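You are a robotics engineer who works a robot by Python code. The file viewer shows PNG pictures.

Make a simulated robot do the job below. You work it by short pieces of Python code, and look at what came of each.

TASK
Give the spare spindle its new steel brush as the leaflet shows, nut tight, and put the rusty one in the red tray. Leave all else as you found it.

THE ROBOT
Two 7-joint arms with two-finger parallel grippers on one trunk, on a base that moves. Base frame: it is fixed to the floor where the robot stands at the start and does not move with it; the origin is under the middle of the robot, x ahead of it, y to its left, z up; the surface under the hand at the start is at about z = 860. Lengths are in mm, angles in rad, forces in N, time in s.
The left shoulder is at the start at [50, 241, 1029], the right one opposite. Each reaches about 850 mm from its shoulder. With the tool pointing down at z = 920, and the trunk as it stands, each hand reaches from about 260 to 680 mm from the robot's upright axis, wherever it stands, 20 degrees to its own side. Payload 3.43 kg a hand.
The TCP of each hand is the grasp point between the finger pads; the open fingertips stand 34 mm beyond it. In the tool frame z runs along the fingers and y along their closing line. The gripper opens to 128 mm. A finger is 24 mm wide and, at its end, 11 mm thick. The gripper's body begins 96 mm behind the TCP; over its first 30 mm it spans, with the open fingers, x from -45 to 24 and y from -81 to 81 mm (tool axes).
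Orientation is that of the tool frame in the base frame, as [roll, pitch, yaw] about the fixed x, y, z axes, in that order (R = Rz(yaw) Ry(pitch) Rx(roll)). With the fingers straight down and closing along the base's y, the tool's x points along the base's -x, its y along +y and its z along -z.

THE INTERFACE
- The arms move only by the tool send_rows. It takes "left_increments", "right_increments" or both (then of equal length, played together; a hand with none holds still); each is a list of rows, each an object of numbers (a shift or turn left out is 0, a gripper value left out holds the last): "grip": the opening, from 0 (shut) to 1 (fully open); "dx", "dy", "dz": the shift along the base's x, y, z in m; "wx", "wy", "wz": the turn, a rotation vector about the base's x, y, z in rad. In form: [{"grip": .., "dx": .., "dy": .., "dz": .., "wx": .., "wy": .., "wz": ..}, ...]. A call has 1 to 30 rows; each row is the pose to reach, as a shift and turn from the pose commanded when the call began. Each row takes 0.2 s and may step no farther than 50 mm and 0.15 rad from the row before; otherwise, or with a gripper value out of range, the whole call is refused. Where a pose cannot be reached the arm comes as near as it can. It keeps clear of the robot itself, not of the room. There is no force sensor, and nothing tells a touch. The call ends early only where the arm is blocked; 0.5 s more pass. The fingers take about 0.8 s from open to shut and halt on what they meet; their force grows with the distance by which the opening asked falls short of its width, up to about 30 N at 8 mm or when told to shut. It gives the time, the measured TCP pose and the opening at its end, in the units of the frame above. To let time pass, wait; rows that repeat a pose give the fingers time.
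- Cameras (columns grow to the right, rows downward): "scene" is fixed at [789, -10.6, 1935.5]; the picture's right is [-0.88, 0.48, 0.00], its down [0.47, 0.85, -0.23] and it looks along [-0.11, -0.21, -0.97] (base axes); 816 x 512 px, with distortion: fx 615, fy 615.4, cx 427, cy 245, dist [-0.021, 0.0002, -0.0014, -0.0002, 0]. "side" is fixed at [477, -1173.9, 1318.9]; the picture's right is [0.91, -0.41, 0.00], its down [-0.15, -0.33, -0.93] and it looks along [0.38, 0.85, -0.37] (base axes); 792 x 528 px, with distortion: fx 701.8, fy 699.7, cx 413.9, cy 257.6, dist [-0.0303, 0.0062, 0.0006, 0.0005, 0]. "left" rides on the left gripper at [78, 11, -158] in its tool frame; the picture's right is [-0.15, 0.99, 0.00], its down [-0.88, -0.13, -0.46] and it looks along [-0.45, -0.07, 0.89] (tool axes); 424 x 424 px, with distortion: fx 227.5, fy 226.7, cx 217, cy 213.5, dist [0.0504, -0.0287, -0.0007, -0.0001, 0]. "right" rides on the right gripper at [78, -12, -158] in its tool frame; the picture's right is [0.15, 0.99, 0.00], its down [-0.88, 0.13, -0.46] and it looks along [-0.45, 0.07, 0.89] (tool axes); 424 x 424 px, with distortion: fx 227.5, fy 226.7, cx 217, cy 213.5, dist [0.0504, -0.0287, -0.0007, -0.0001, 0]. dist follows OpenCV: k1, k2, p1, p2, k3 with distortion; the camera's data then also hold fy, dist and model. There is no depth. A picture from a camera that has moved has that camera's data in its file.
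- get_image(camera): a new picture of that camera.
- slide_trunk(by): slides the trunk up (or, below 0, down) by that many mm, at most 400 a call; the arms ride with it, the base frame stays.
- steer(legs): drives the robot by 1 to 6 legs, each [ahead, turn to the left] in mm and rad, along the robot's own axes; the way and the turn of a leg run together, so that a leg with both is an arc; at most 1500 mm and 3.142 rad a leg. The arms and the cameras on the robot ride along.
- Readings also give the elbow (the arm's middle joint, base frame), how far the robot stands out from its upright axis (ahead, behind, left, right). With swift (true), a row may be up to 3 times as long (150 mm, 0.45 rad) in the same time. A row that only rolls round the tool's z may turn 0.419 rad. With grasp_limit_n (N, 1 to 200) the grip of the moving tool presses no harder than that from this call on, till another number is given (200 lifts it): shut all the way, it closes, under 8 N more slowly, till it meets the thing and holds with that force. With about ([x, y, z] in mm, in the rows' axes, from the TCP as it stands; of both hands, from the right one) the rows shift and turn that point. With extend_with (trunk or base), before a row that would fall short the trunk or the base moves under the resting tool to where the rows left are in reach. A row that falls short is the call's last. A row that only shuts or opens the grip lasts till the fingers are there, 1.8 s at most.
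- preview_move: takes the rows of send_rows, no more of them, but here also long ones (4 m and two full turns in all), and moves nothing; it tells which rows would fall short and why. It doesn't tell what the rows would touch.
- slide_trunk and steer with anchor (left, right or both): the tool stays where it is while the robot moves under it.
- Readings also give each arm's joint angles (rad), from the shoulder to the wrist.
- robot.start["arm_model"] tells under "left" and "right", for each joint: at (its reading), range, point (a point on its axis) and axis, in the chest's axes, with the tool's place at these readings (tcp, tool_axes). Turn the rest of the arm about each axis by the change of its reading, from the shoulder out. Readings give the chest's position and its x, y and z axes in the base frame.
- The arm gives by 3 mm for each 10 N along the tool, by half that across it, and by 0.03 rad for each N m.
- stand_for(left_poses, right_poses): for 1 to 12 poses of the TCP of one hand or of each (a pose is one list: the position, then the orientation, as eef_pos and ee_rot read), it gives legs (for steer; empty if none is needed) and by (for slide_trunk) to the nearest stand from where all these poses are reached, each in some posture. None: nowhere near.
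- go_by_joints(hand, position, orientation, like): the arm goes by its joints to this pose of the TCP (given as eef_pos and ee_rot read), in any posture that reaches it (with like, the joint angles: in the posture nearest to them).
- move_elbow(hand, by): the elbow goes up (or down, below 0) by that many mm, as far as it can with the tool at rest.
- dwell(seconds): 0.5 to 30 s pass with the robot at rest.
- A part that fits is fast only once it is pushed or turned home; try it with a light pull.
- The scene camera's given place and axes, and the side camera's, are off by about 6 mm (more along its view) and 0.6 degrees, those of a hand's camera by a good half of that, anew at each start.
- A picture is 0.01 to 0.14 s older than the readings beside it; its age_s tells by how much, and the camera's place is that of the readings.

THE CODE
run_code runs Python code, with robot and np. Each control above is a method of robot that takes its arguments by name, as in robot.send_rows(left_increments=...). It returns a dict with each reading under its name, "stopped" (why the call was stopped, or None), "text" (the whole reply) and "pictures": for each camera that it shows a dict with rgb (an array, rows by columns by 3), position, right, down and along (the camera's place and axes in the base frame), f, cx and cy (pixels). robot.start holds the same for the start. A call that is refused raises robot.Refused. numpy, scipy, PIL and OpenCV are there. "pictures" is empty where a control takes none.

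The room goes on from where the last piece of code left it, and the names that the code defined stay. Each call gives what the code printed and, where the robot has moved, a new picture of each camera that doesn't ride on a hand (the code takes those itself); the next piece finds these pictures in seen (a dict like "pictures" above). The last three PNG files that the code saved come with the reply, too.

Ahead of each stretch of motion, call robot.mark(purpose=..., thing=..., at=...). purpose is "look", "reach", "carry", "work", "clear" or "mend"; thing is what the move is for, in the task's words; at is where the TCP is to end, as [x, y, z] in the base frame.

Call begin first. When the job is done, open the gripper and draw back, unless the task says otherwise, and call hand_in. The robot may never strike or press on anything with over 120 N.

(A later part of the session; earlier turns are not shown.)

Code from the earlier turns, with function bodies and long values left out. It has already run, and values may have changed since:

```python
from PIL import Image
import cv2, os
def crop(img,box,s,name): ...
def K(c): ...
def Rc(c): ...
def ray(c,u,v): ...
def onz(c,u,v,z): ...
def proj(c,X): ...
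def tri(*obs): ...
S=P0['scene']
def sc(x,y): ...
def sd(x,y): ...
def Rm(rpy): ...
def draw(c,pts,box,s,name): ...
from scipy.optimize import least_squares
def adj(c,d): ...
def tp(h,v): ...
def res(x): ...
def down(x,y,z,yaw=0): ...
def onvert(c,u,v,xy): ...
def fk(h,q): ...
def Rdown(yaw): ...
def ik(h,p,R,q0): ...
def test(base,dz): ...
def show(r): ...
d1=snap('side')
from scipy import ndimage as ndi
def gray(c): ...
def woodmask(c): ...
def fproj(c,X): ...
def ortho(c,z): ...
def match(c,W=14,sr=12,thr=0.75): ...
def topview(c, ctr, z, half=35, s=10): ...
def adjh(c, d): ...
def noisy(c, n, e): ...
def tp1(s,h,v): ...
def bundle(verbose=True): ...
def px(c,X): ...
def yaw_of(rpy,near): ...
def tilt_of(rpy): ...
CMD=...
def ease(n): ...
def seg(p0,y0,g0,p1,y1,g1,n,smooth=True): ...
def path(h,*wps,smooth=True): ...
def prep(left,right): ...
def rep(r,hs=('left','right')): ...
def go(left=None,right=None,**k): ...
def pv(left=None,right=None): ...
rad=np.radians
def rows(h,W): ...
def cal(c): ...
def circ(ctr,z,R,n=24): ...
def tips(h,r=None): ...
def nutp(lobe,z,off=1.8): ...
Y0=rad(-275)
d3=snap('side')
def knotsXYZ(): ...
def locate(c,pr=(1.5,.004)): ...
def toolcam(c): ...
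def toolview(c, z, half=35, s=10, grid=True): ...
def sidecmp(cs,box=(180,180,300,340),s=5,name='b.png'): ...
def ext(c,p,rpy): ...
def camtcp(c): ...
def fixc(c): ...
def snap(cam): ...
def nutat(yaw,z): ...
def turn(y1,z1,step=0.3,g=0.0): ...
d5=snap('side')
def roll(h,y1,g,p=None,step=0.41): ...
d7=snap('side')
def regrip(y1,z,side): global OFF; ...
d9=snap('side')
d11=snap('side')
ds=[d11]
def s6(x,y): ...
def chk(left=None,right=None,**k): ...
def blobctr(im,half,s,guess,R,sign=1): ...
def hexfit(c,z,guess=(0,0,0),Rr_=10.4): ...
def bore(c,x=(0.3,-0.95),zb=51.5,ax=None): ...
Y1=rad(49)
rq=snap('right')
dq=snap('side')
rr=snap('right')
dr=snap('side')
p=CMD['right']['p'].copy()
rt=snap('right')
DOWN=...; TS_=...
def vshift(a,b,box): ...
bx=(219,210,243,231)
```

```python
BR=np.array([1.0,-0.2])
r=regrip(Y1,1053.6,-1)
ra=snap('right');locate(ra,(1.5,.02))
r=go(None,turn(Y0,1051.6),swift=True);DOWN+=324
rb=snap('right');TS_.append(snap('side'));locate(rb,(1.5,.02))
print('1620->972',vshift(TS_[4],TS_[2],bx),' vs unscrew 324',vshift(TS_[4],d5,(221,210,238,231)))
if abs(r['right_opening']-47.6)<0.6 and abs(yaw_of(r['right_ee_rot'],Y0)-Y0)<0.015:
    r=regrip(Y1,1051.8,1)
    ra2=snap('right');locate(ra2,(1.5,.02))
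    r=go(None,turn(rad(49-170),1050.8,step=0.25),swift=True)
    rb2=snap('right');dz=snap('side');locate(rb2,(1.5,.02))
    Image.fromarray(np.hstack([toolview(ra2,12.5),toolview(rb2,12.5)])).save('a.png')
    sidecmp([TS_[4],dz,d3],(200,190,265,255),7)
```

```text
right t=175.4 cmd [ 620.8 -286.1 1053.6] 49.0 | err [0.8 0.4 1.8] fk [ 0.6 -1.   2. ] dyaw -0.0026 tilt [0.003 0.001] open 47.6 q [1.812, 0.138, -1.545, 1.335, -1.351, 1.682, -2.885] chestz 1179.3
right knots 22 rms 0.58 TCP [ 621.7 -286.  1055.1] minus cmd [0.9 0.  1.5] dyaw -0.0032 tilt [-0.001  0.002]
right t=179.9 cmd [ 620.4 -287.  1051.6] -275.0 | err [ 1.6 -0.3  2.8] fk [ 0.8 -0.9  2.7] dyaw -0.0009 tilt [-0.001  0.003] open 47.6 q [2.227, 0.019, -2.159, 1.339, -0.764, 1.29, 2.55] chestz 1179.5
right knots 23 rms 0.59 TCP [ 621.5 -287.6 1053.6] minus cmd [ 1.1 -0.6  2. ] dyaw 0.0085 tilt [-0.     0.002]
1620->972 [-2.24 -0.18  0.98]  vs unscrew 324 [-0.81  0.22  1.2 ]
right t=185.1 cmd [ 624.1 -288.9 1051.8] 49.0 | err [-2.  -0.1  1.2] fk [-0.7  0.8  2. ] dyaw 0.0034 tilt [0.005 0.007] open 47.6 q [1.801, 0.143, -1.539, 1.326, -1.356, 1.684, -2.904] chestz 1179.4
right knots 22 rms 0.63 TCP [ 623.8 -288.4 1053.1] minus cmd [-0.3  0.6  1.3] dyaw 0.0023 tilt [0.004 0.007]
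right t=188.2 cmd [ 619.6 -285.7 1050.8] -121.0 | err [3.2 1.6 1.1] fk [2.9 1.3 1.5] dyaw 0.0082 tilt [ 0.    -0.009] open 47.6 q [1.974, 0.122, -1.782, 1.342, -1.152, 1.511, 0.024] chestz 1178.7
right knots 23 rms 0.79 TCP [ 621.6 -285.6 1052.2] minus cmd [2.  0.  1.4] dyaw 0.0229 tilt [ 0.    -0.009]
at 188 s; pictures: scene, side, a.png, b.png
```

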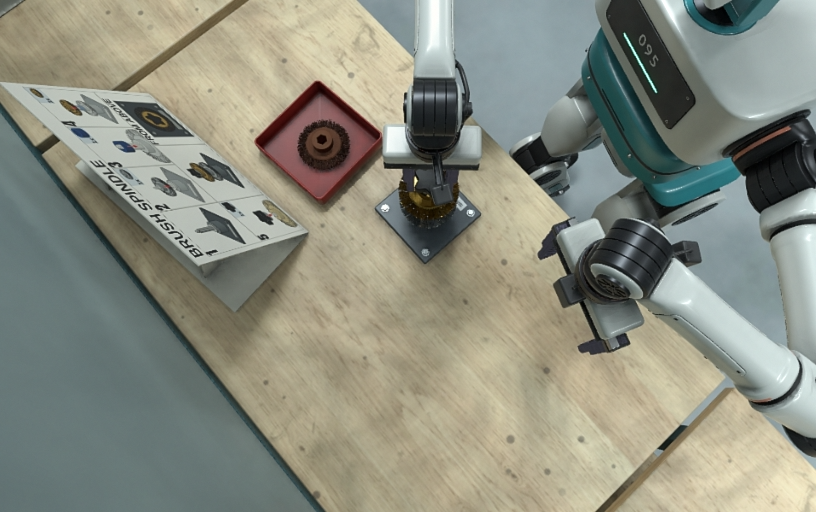

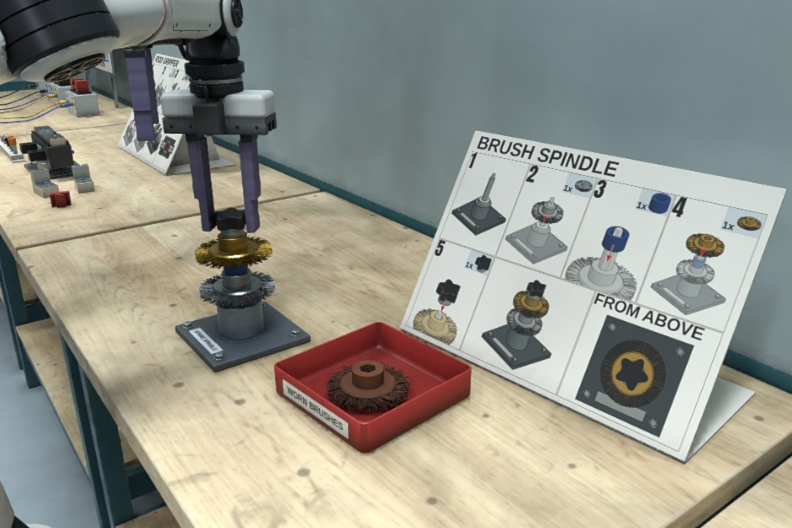

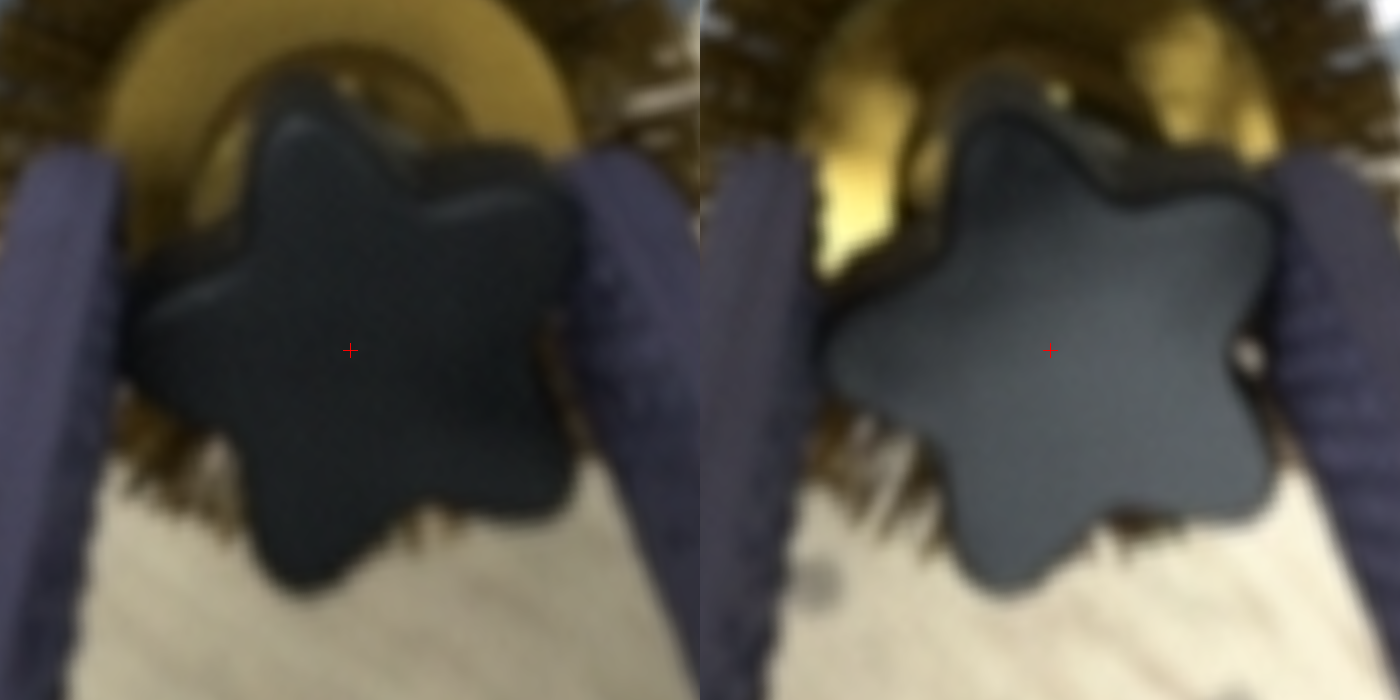

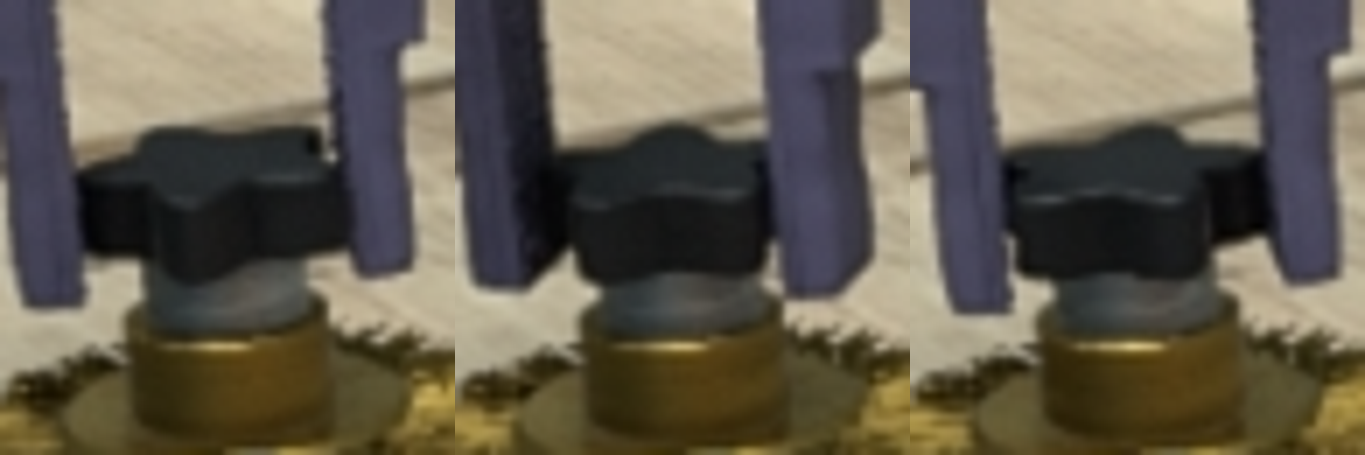

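```python
def step_cw(d,z=None):
    c=CMD['right'];z=c['p'][2] if z is None else z;y0=c['yaw']
    ys=[y0-d*a for a in((.5,1) if d>0.13 else (1,))]
    W=[(nutat(y,z),y,0.0) for y in ys];r=go(None,W)
    return r,yaw_of(r['right_ee_rot'],c['yaw'])-CMD['right']['yaw']
for k in range(14):
    r,lag=step_cw(0.16,1050.6)
    if lag>0.018 or r['right_opening']>48.3 or r['stopped']: break
rz=snap('right');dz2=snap('side');locate(rz,(1.5,.03))
Image.fromarray(np.hstack([toolview(rb2,12.5),toolview(rz,12.5)])).save('a.png')
sidecmp([dz,dz2,d3],(200,190,265,255),7)
```

```text
right t=189.0 cmd [ 619.9 -285.3 1050.6] -130.2 | err [3.2 1.2 1.3] fk [3.2 0.5 1.3] dyaw 0.0062 tilt [ 0.001 -0.008] open 47.6 q [1.984, 0.12, -1.798, 1.342, -1.14, 1.501, 0.182] chestz 1178.7
right t=189.6 cmd [ 620.2 -285.  1050.6] -139.3 | err [2.7 1.8 1.6] fk [3.3 0.4 2. ] dyaw 0.0152 tilt [-0.001 -0.009] open 47.6 q [1.995, 0.117, -1.812, 1.34, -1.126, 1.492, 0.328] chestz 1178.7
right t=190.4 cmd [ 620.5 -284.7 1050.6] -148.5 | err [2.7 1.5 1.5] fk [2.8 0.6 1.7] dyaw 0.0112 tilt [-0.004 -0.007] open 47.6 q [2.004, 0.11, -1.827, 1.335, -1.112, 1.485, 0.483] chestz 1178.7
right t=191.2 cmd [ 620.9 -284.5 1050.6] -157.7 | err [1.8 0.1 2.2] fk [2.9 0.3 1.3] dyaw 0.0132 tilt [-0.005 -0.008] open 47.6 q [2.014, 0.106, -1.843, 1.333, -1.098, 1.475, 0.637] chestz 1178.7
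right t=192.1 cmd [ 621.4 -284.4 1050.6] -166.8 | err [ 1.6 -0.1  2.2] fk [2.5 0.5 0.5] dyaw 0.0132 tilt [-0.005 -0.006] open 47.6 q [2.046, 0.096, -1.885, 1.33, -1.056, 1.452, 0.778] chestz 1176.3
right t=192.9 cmd [ 621.8 -284.3 1050.6] -176.0 | err [2.  0.3 0.6] fk [2.5 0.8 0.9] dyaw 0.0112 tilt [-0.008 -0.007] open 47.6 q [2.056, 0.089, -1.902, 1.323, -1.038, 1.443, 0.932] chestz 1176.4
right t=193.7 cmd [ 622.3 -284.3 1050.6] -185.2 | err [1.8 0.1 0.6] fk [ 2.2 -0.1 -0.1] dyaw 0.0132 tilt [-0.004 -0.006] open 47.6 q [2.066, 0.084, -1.922, 1.319, -1.019, 1.435, 1.082] chestz 1176.3
right t=194.3 cmd [ 622.7 -284.4 1050.6] -194.3 | err [ 1.6 -0.   0.6] fk [ 1.7 -0.1 -0. ] dyaw 0.0222 tilt [-0.007 -0.004] open 47.6 q [2.077, 0.079, -1.939, 1.318, -1.002, 1.426, 1.225] chestz 1176.4
right knots 21 rms 0.43 TCP [ 623.6 -285.6 1052. ] minus cmd [ 0.9 -1.2  1.4] dyaw 0.0413 tilt [-0.007 -0.004]
at 194 s; pictures: scene, side, a.png, b.png
```

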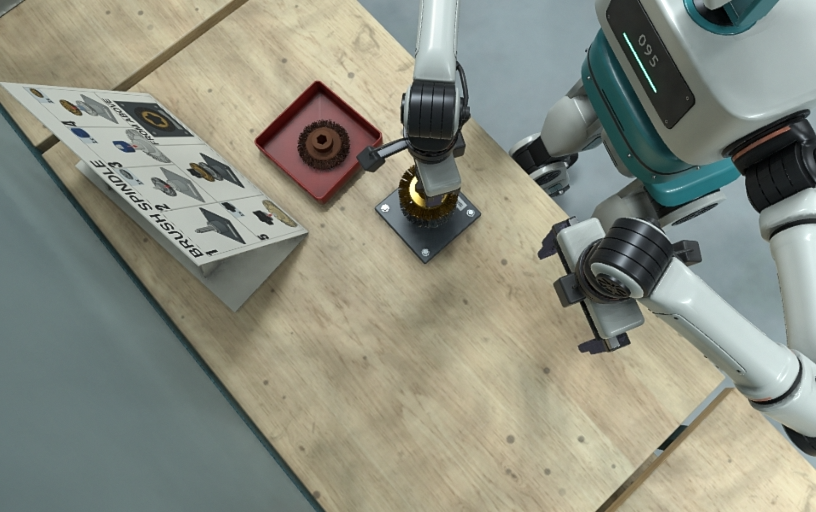

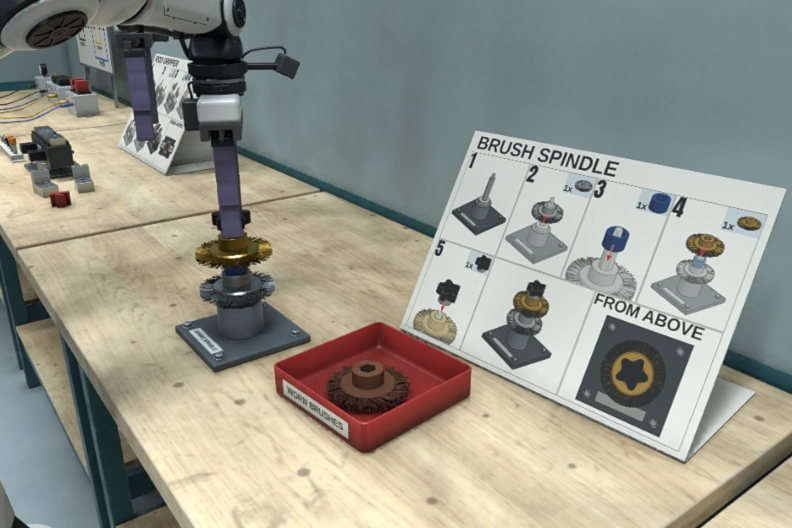

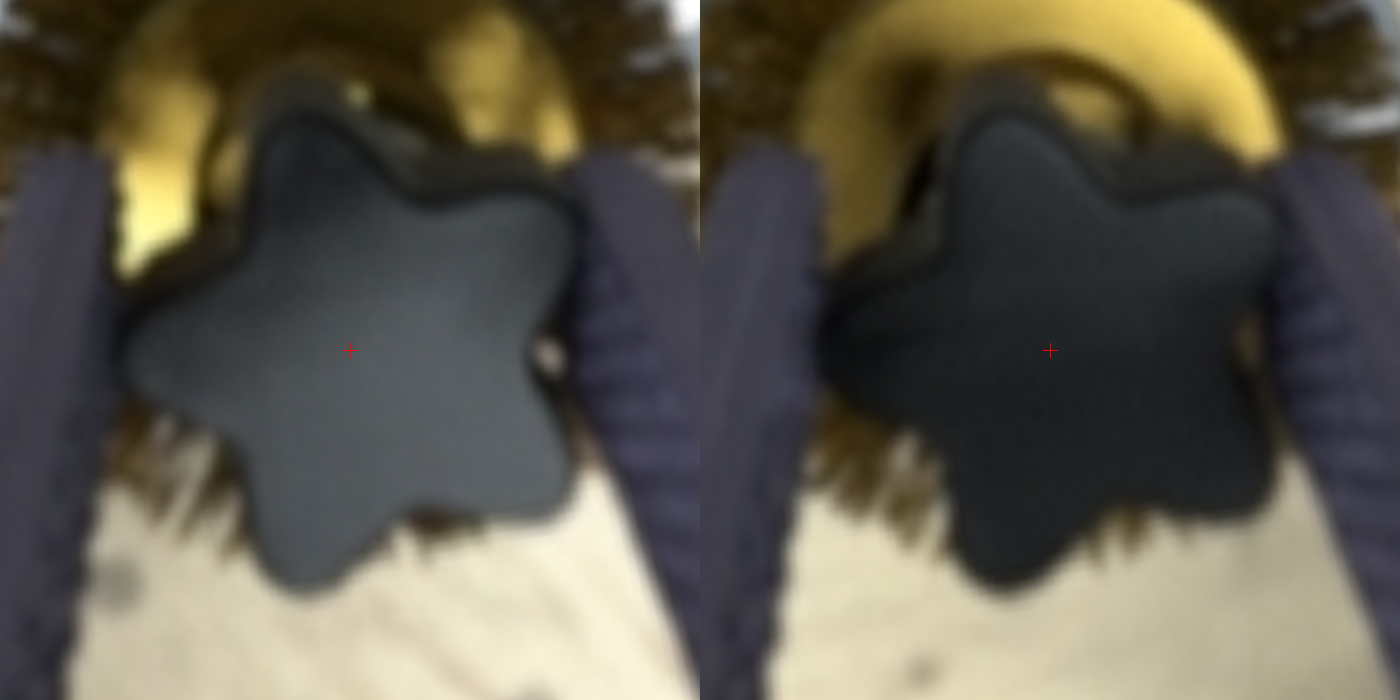

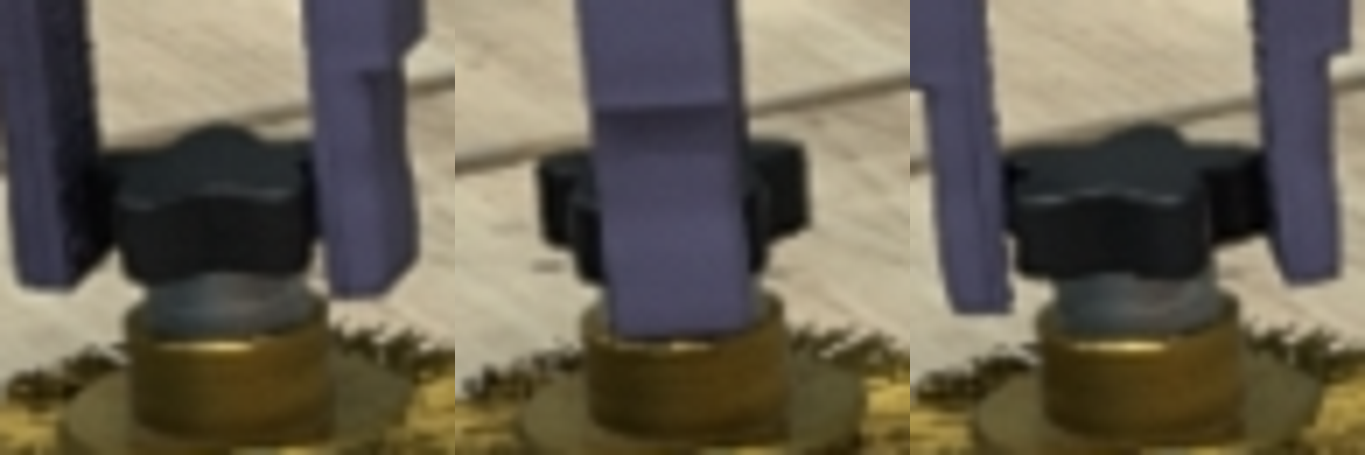

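```python
def step_cw(d):
    c=CMD['right'];z=c['p'][2];y=c['yaw']-d
    r=go(None,[(nutat(y,z),y,0.0)]*2)
    return r,yaw_of(r['right_ee_rot'],y)-y
for k in range(11):
    r,lag=step_cw(0.12)
    if lag>0.024 or r['right_opening']>48.2 or r['stopped']: break
rz2=snap('right');dz3=snap('side');locate(rz2,(1.5,.03))
Image.fromarray(np.hstack([toolview(rz,12.5),toolview(rz2,12.5)])).save('a.png')
sidecmp([dz2,dz3,d3],(200,190,265,255),7)
```

```text
right t=194.9 cmd [ 623.  -284.5 1050.6] -201.2 | err [ 1.1 -1.5  2.4] fk [ 1.9 -0.2  0.4] dyaw 0.0242 tilt [-0.006 -0.001] open 47.6 q [2.086, 0.075, -1.953, 1.314, -0.986, 1.419, 1.335] chestz 1176.4
right knots 20 rms 0.4 TCP [ 623.4 -285.7 1051.9] minus cmd [ 0.4 -1.2  1.3] dyaw 0.0328 tilt [-0.007 -0.004]
at 195 s; pictures: scene, side, a.png, b.png
```

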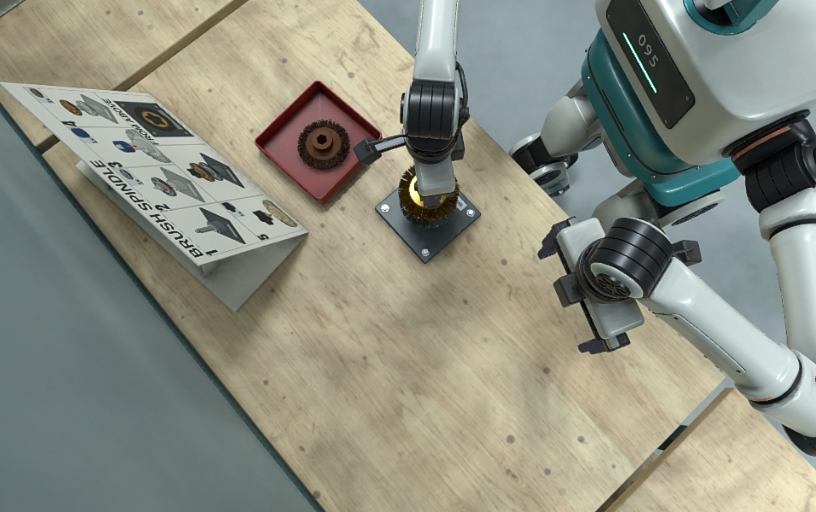

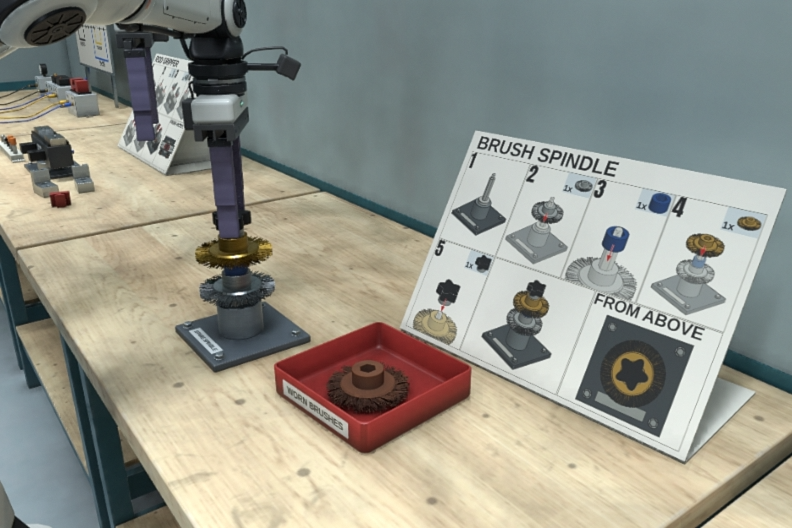

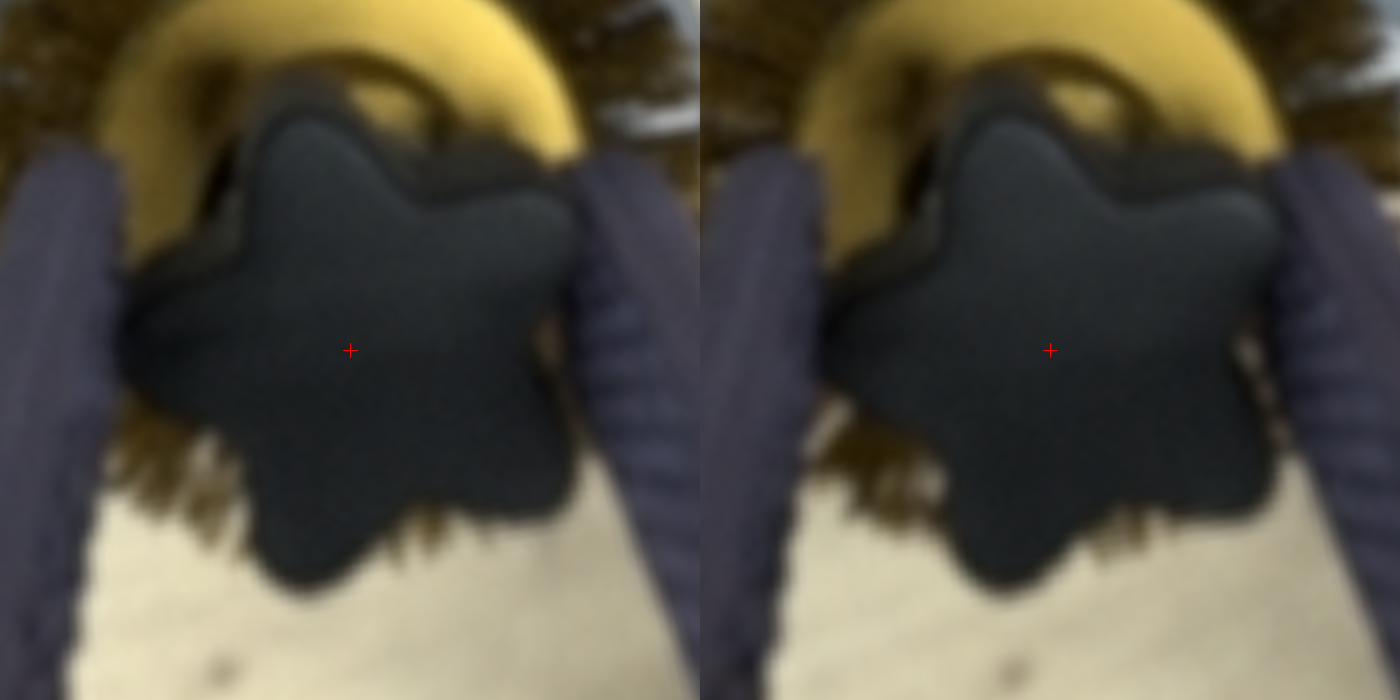

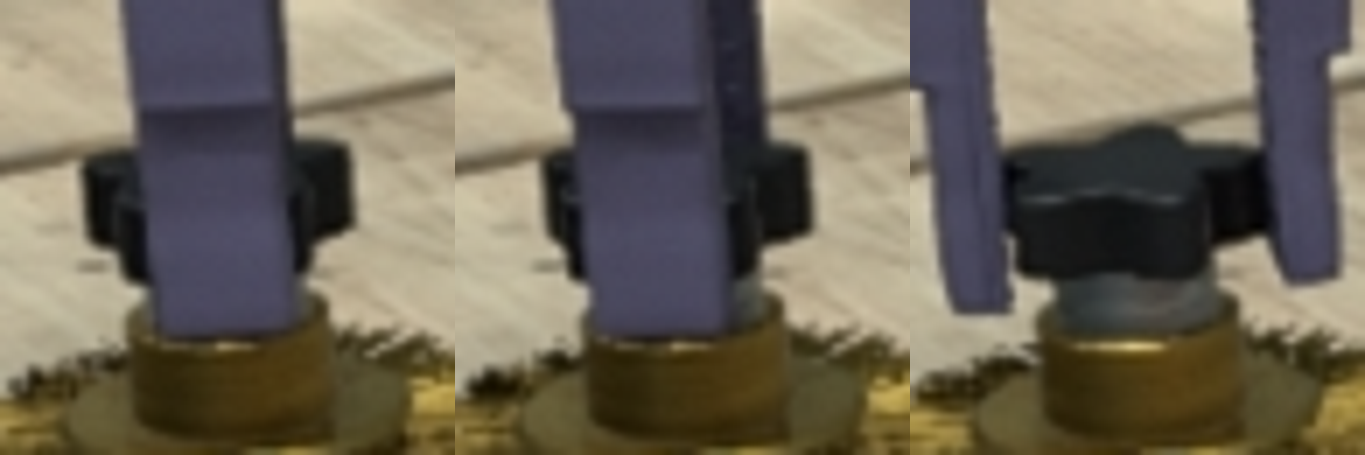

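```python
def step_cw(d):
    c=CMD['right'];z=c['p'][2];y=c['yaw']-d
    r=go(None,[(nutat(y,z),y,0.0)]*3)
    return r,yaw_of(r['right_ee_rot'],y)-y
for k in range(12):
    r,lag=step_cw(0.10)
    if lag>0.04 or r['right_opening']>48.1 or r['stopped']: break
rz3=snap('right');dz4=snap('side');locate(rz3,(1.5,.03))
Image.fromarray(np.hstack([toolview(rz2,12.5),toolview(rz3,12.5)])).save('a.png')
sidecmp([dz3,dz4,d3],(200,190,265,255),7)
```

```text
right t=195.5 cmd [ 623.3 -284.6 1050.6] -206.9 | err [ 0.9 -1.5  2.3] fk [1.9 0.1 0.5] dyaw 0.0172 tilt [-0.007 -0.001] open 47.6 q [2.094, 0.072, -1.965, 1.314, -0.974, 1.41, 1.433] chestz 1176.4
right t=196.2 cmd [ 623.5 -284.7 1050.6] -212.7 | err [ 0.8 -1.6  2.3] fk [ 1.8 -0.2 -0.3] dyaw 0.0162 tilt [-0.005 -0.   ] open 47.6 q [2.101, 0.068, -1.979, 1.312, -0.96, 1.403, 1.529] chestz 1176.3
right t=196.9 cmd [ 623.7 -284.9 1050.6] -218.4 | err [ 0.6 -1.6  2.3] fk [ 1.8 -0.3  0.4] dyaw 0.0232 tilt [-0.006  0.002] open 47.6 q [2.11, 0.065, -1.991, 1.312, -0.948, 1.396, 1.616] chestz 1176.4
right t=197.6 cmd [ 623.9 -285.1 1050.6] -224.1 | err [ 1.  -1.   0.2] fk [ 1.  -0.2  0.1] dyaw 0.0232 tilt [-0.005 -0.003] open 47.6 q [2.119, 0.063, -2.004, 1.316, -0.935, 1.386, 1.712] chestz 1176.4
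right t=198.4 cmd [ 624.1 -285.3 1050.6] -229.9 | err [ 0.8 -1.   0.2] fk [ 0.9 -0.6 -0.1] dyaw 0.0262 tilt [-0.004 -0.   ] open 47.6 q [2.126, 0.061, -2.016, 1.316, -0.922, 1.379, 1.803] chestz 1176.4
right t=199.1 cmd [ 624.3 -285.5 1050.6] -235.6 | err [ 0.5 -0.9  0.2] fk [ 0.4  0.  -0.3] dyaw 0.0222 tilt [-0.005  0.001] open 47.6 q [2.136, 0.056, -2.03, 1.318, -0.908, 1.37, 1.901] chestz 1176.3
right t=199.8 cmd [ 624.5 -285.8 1050.6] -241.3 | err [-0.1 -0.5  0.2] fk [-0.3 -0.5 -0.2] dyaw 0.0302 tilt [-0.004  0.001] open 47.8 q [2.145, 0.052, -2.044, 1.318, -0.894, 1.361, 1.986] chestz 1176.3
right t=200.5 cmd [ 624.6 -286.  1050.6] -247.1 | err [-0.1 -2.   2. ] fk [-1.4 -0.7 -0. ] dyaw 0.0252 tilt [-0.004  0.002] open 48.2 q [2.155, 0.049, -2.058, 1.321, -0.878, 1.353, 2.086] chestz 1176.3
right knots 25 rms 0.83 TCP [ 623.7 -286.5 1052. ] minus cmd [-0.8 -0.5  1.4] dyaw 0.0239 tilt [-0.004  0.001]
at 201 s; pictures: scene, side, a.png, b.png
```

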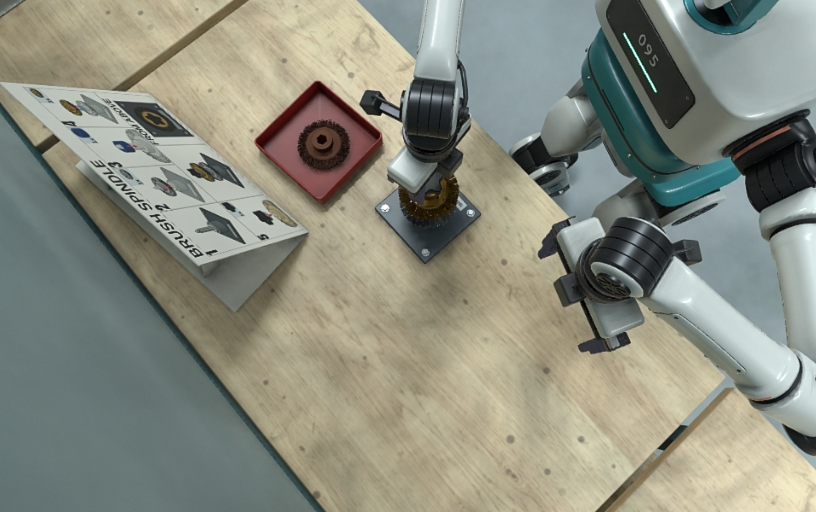

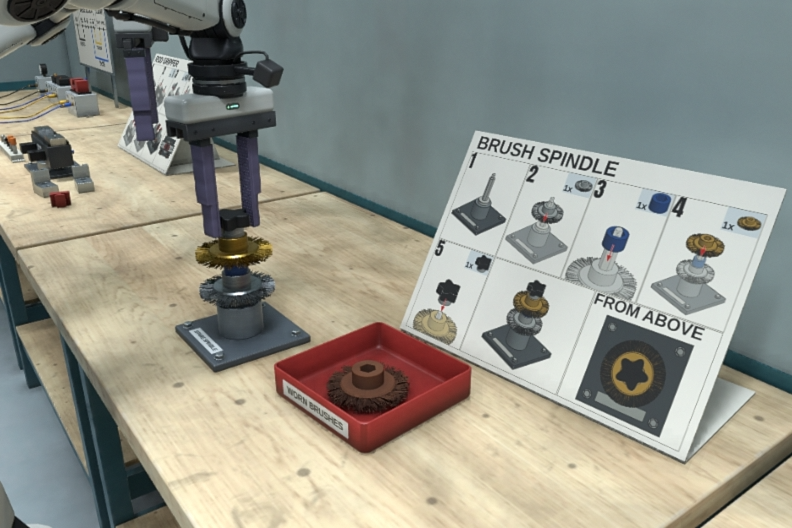

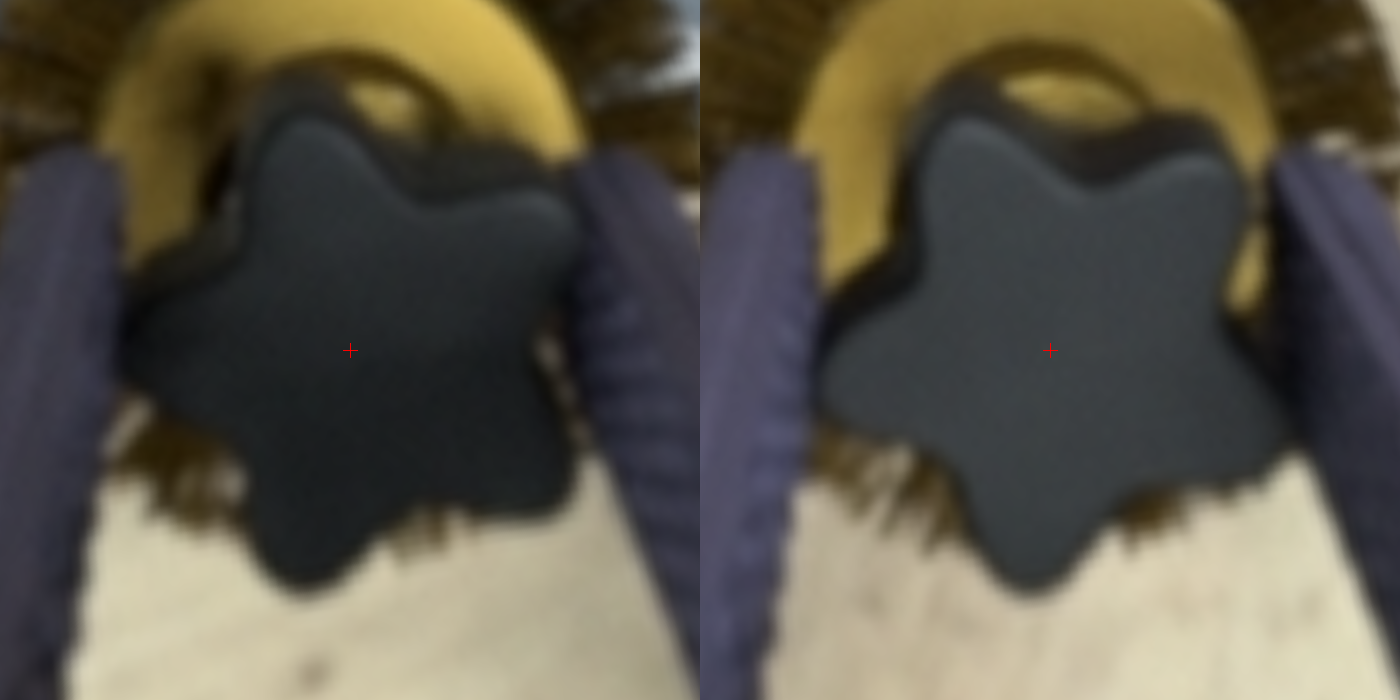

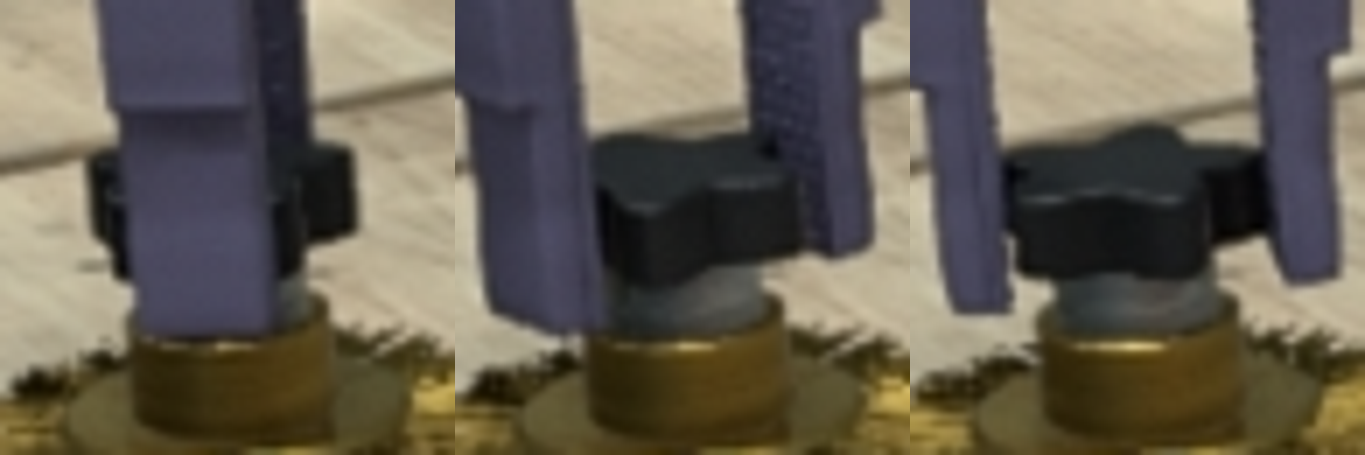

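```python
def vs2(a,b,cols,ytop):
    A=cv2.GaussianBlur(gray(a),(0,0),.7);B=cv2.GaussianBlur(gray(b),(0,0),.7)
    yy,xx=np.mgrid[ytop:ytop+13,cols[0]:cols[1]];best=None
    T=ndi.map_coordinates(A,[yy,xx],order=3,prefilter=False)
    for g in np.arange(-6,7,1.):
        f=lambda s:(ndi.map_coordinates(B,[yy+s[0],xx],order=3,prefilter=False)*s[1]+s[2]-T).ravel()
        o=least_squares(f,[g,1,0],bounds=([-9,.85,-8],[9,1.18,8]),loss='soft_l1',f_scale=3)
        if best is None or o.cost<best.cost: best=o
    return best.x[0]
k_=2.29/648
U0=[(0,d3),(0,d1),(648,d7),(1296,d11)];T0=[(648,TS_[1]),(1296,TS_[3])]
U1=[(324,d5),(972,d9),(1620,ds[-2])];T1=[(324,TS_[0]),(972,TS_[2]),(1620,TS_[4]),(1906,dz4)]
est=[]
for U,T,cols in((U0,T0,(220,238)),(U1,T1,(223,239))):
    for n,a in U:
        row=[]
        for d,b in T:
            s=vs2(a,b,cols,int(round(219.5-n*k_)));row.append(d+n-s/k_)
        print(n,np.round(row));est+=row
print('original tight position on the screwing-down scale: median',np.median(est).round(),'; now about 1906')
sidecmp([d5,TS_[4],dz4],(205,200,260,245),9)
```

```text
0 [1823. 1820.]
0 [1847. 1850.]
648 [1808. 1769.]
1296 [1850. 1810.]
324 [1857. 1801. 1740. 1716.]
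972 [1866. 1821. 1790. 1741.]
1620 [1814. 1758. 1726. 1692.]
original tight position on the screwing-down scale: median 1809.0 ; now about 1906
at 201 s; pictures: b.png
```

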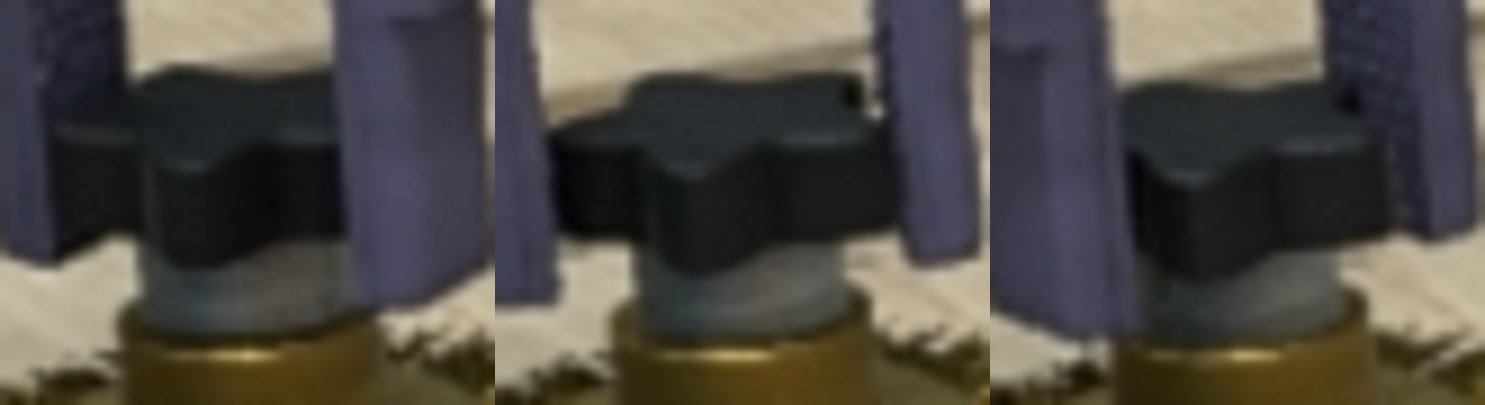

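```python
robot.mark(purpose='clear',thing='nut',at=[490,-440,1150])
c=CMD['right'];p=c['p'];y=c['yaw']
WR=[(p,y,0.45),(p,y,0.55),(p,y,0.55),(p+[0,0,12],y,0.58),(p+[0,0,40],y,0.65)]+seg(p+[0,0,40],y,.65,[490,-440,1150],y,1.0,7,True)
WR+=[WR[-1]]
r=chk(None,WR)
de_=snap('side');se_=snap('scene')
sidecmp([d1,de_],(160,190,320,380),4.5,'a.png')
sidecmp([S,se_],(240,60,560,440),2.4,'b.png')
```

```text
right t=204.4 cmd [ 490. -440. 1150.] -247.1 | err [ 0.2 -1.3 -0.3] fk [ 0.4 -1.4 -1.6] dyaw -0.0008 tilt [ 0.004 -0.001] open 125.1 q [2.559, 0.649, -2.058, 1.925, -0.81, 1.515, 2.126] chestz 1176.8
at 204 s; pictures: scene, side, a.png, b.png
```

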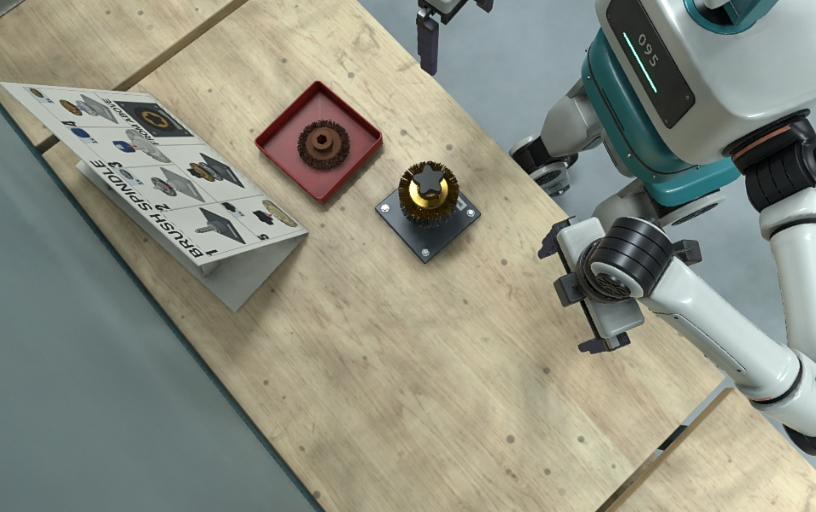

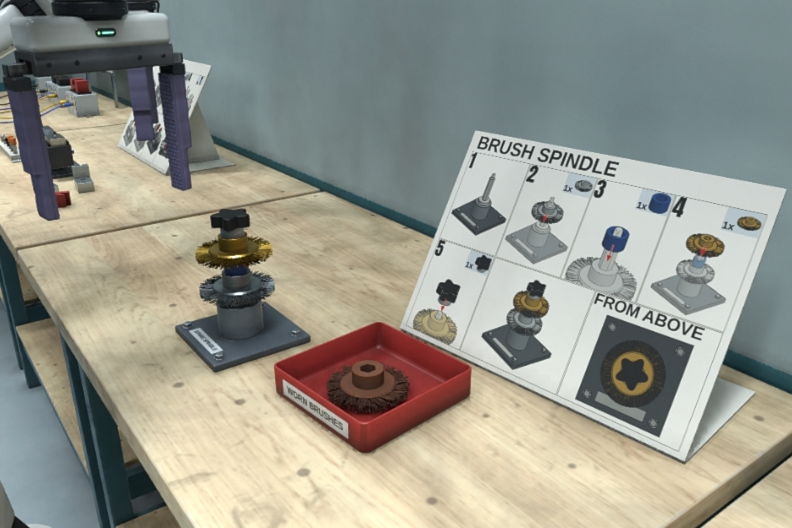

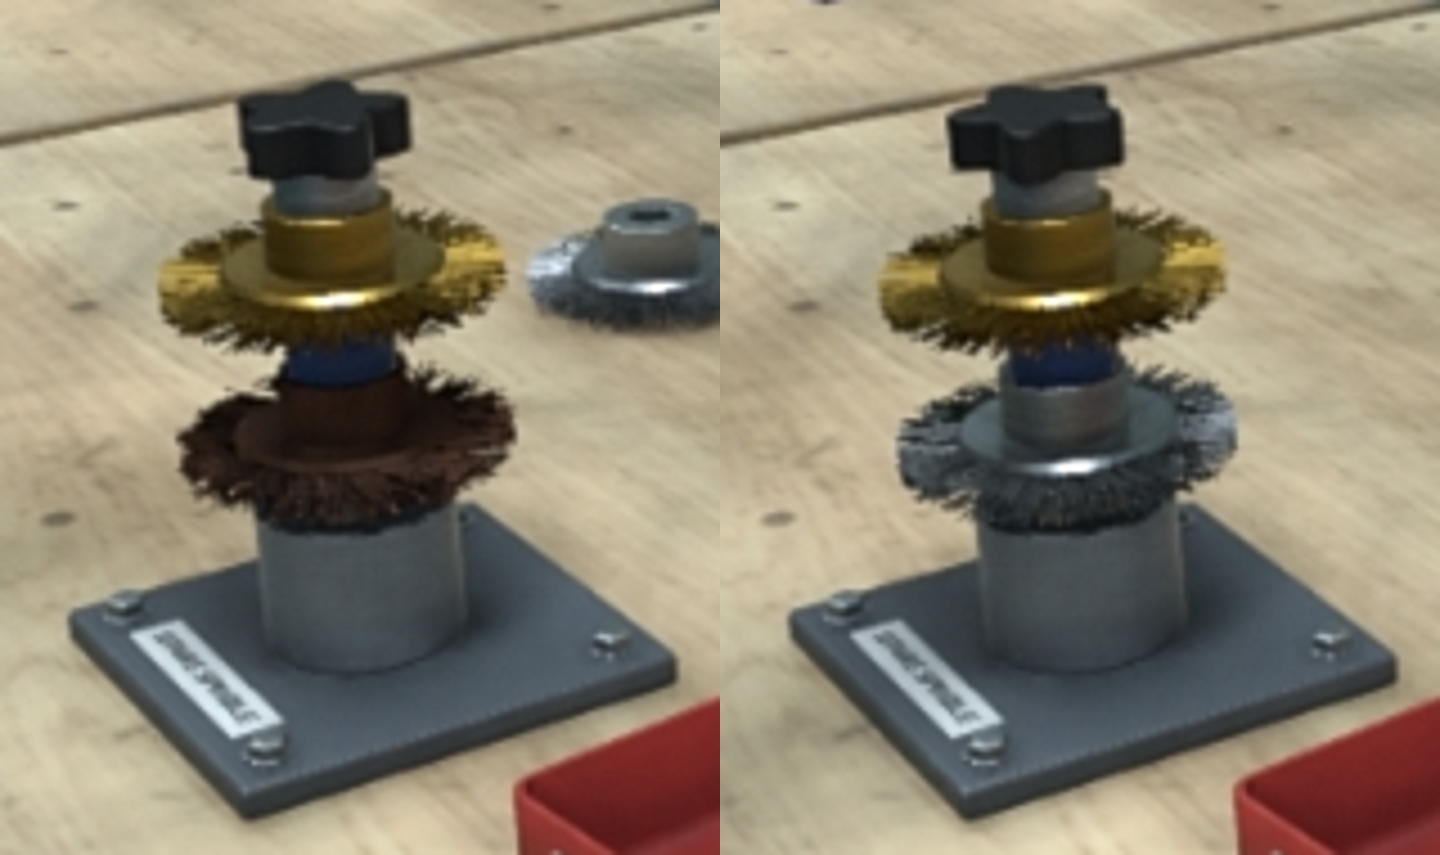

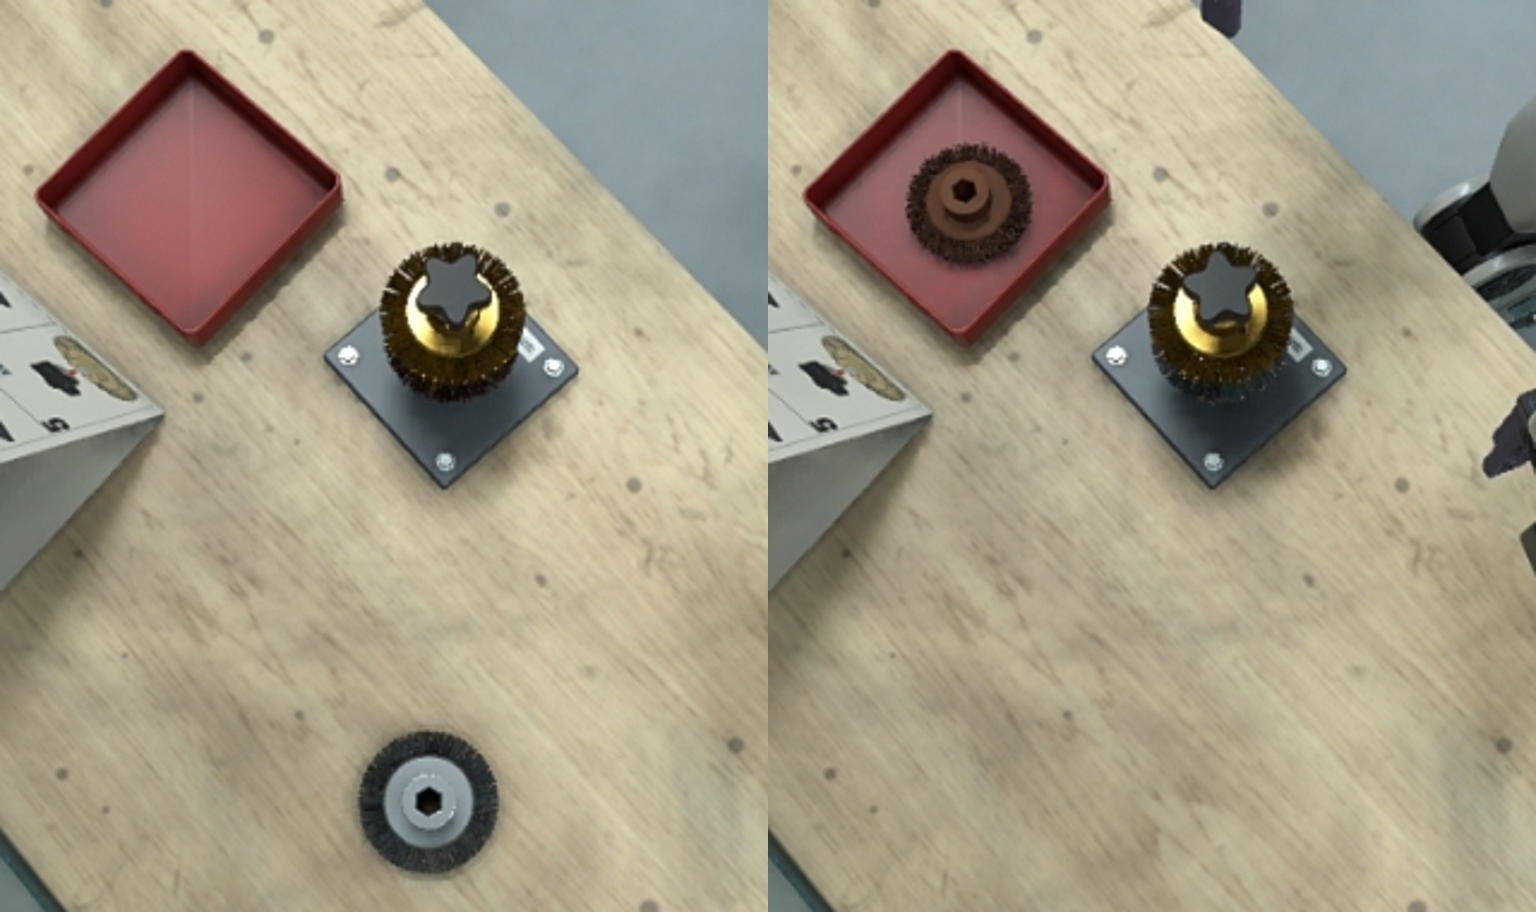

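Request:
hand_in()

```text
Handed in.
```

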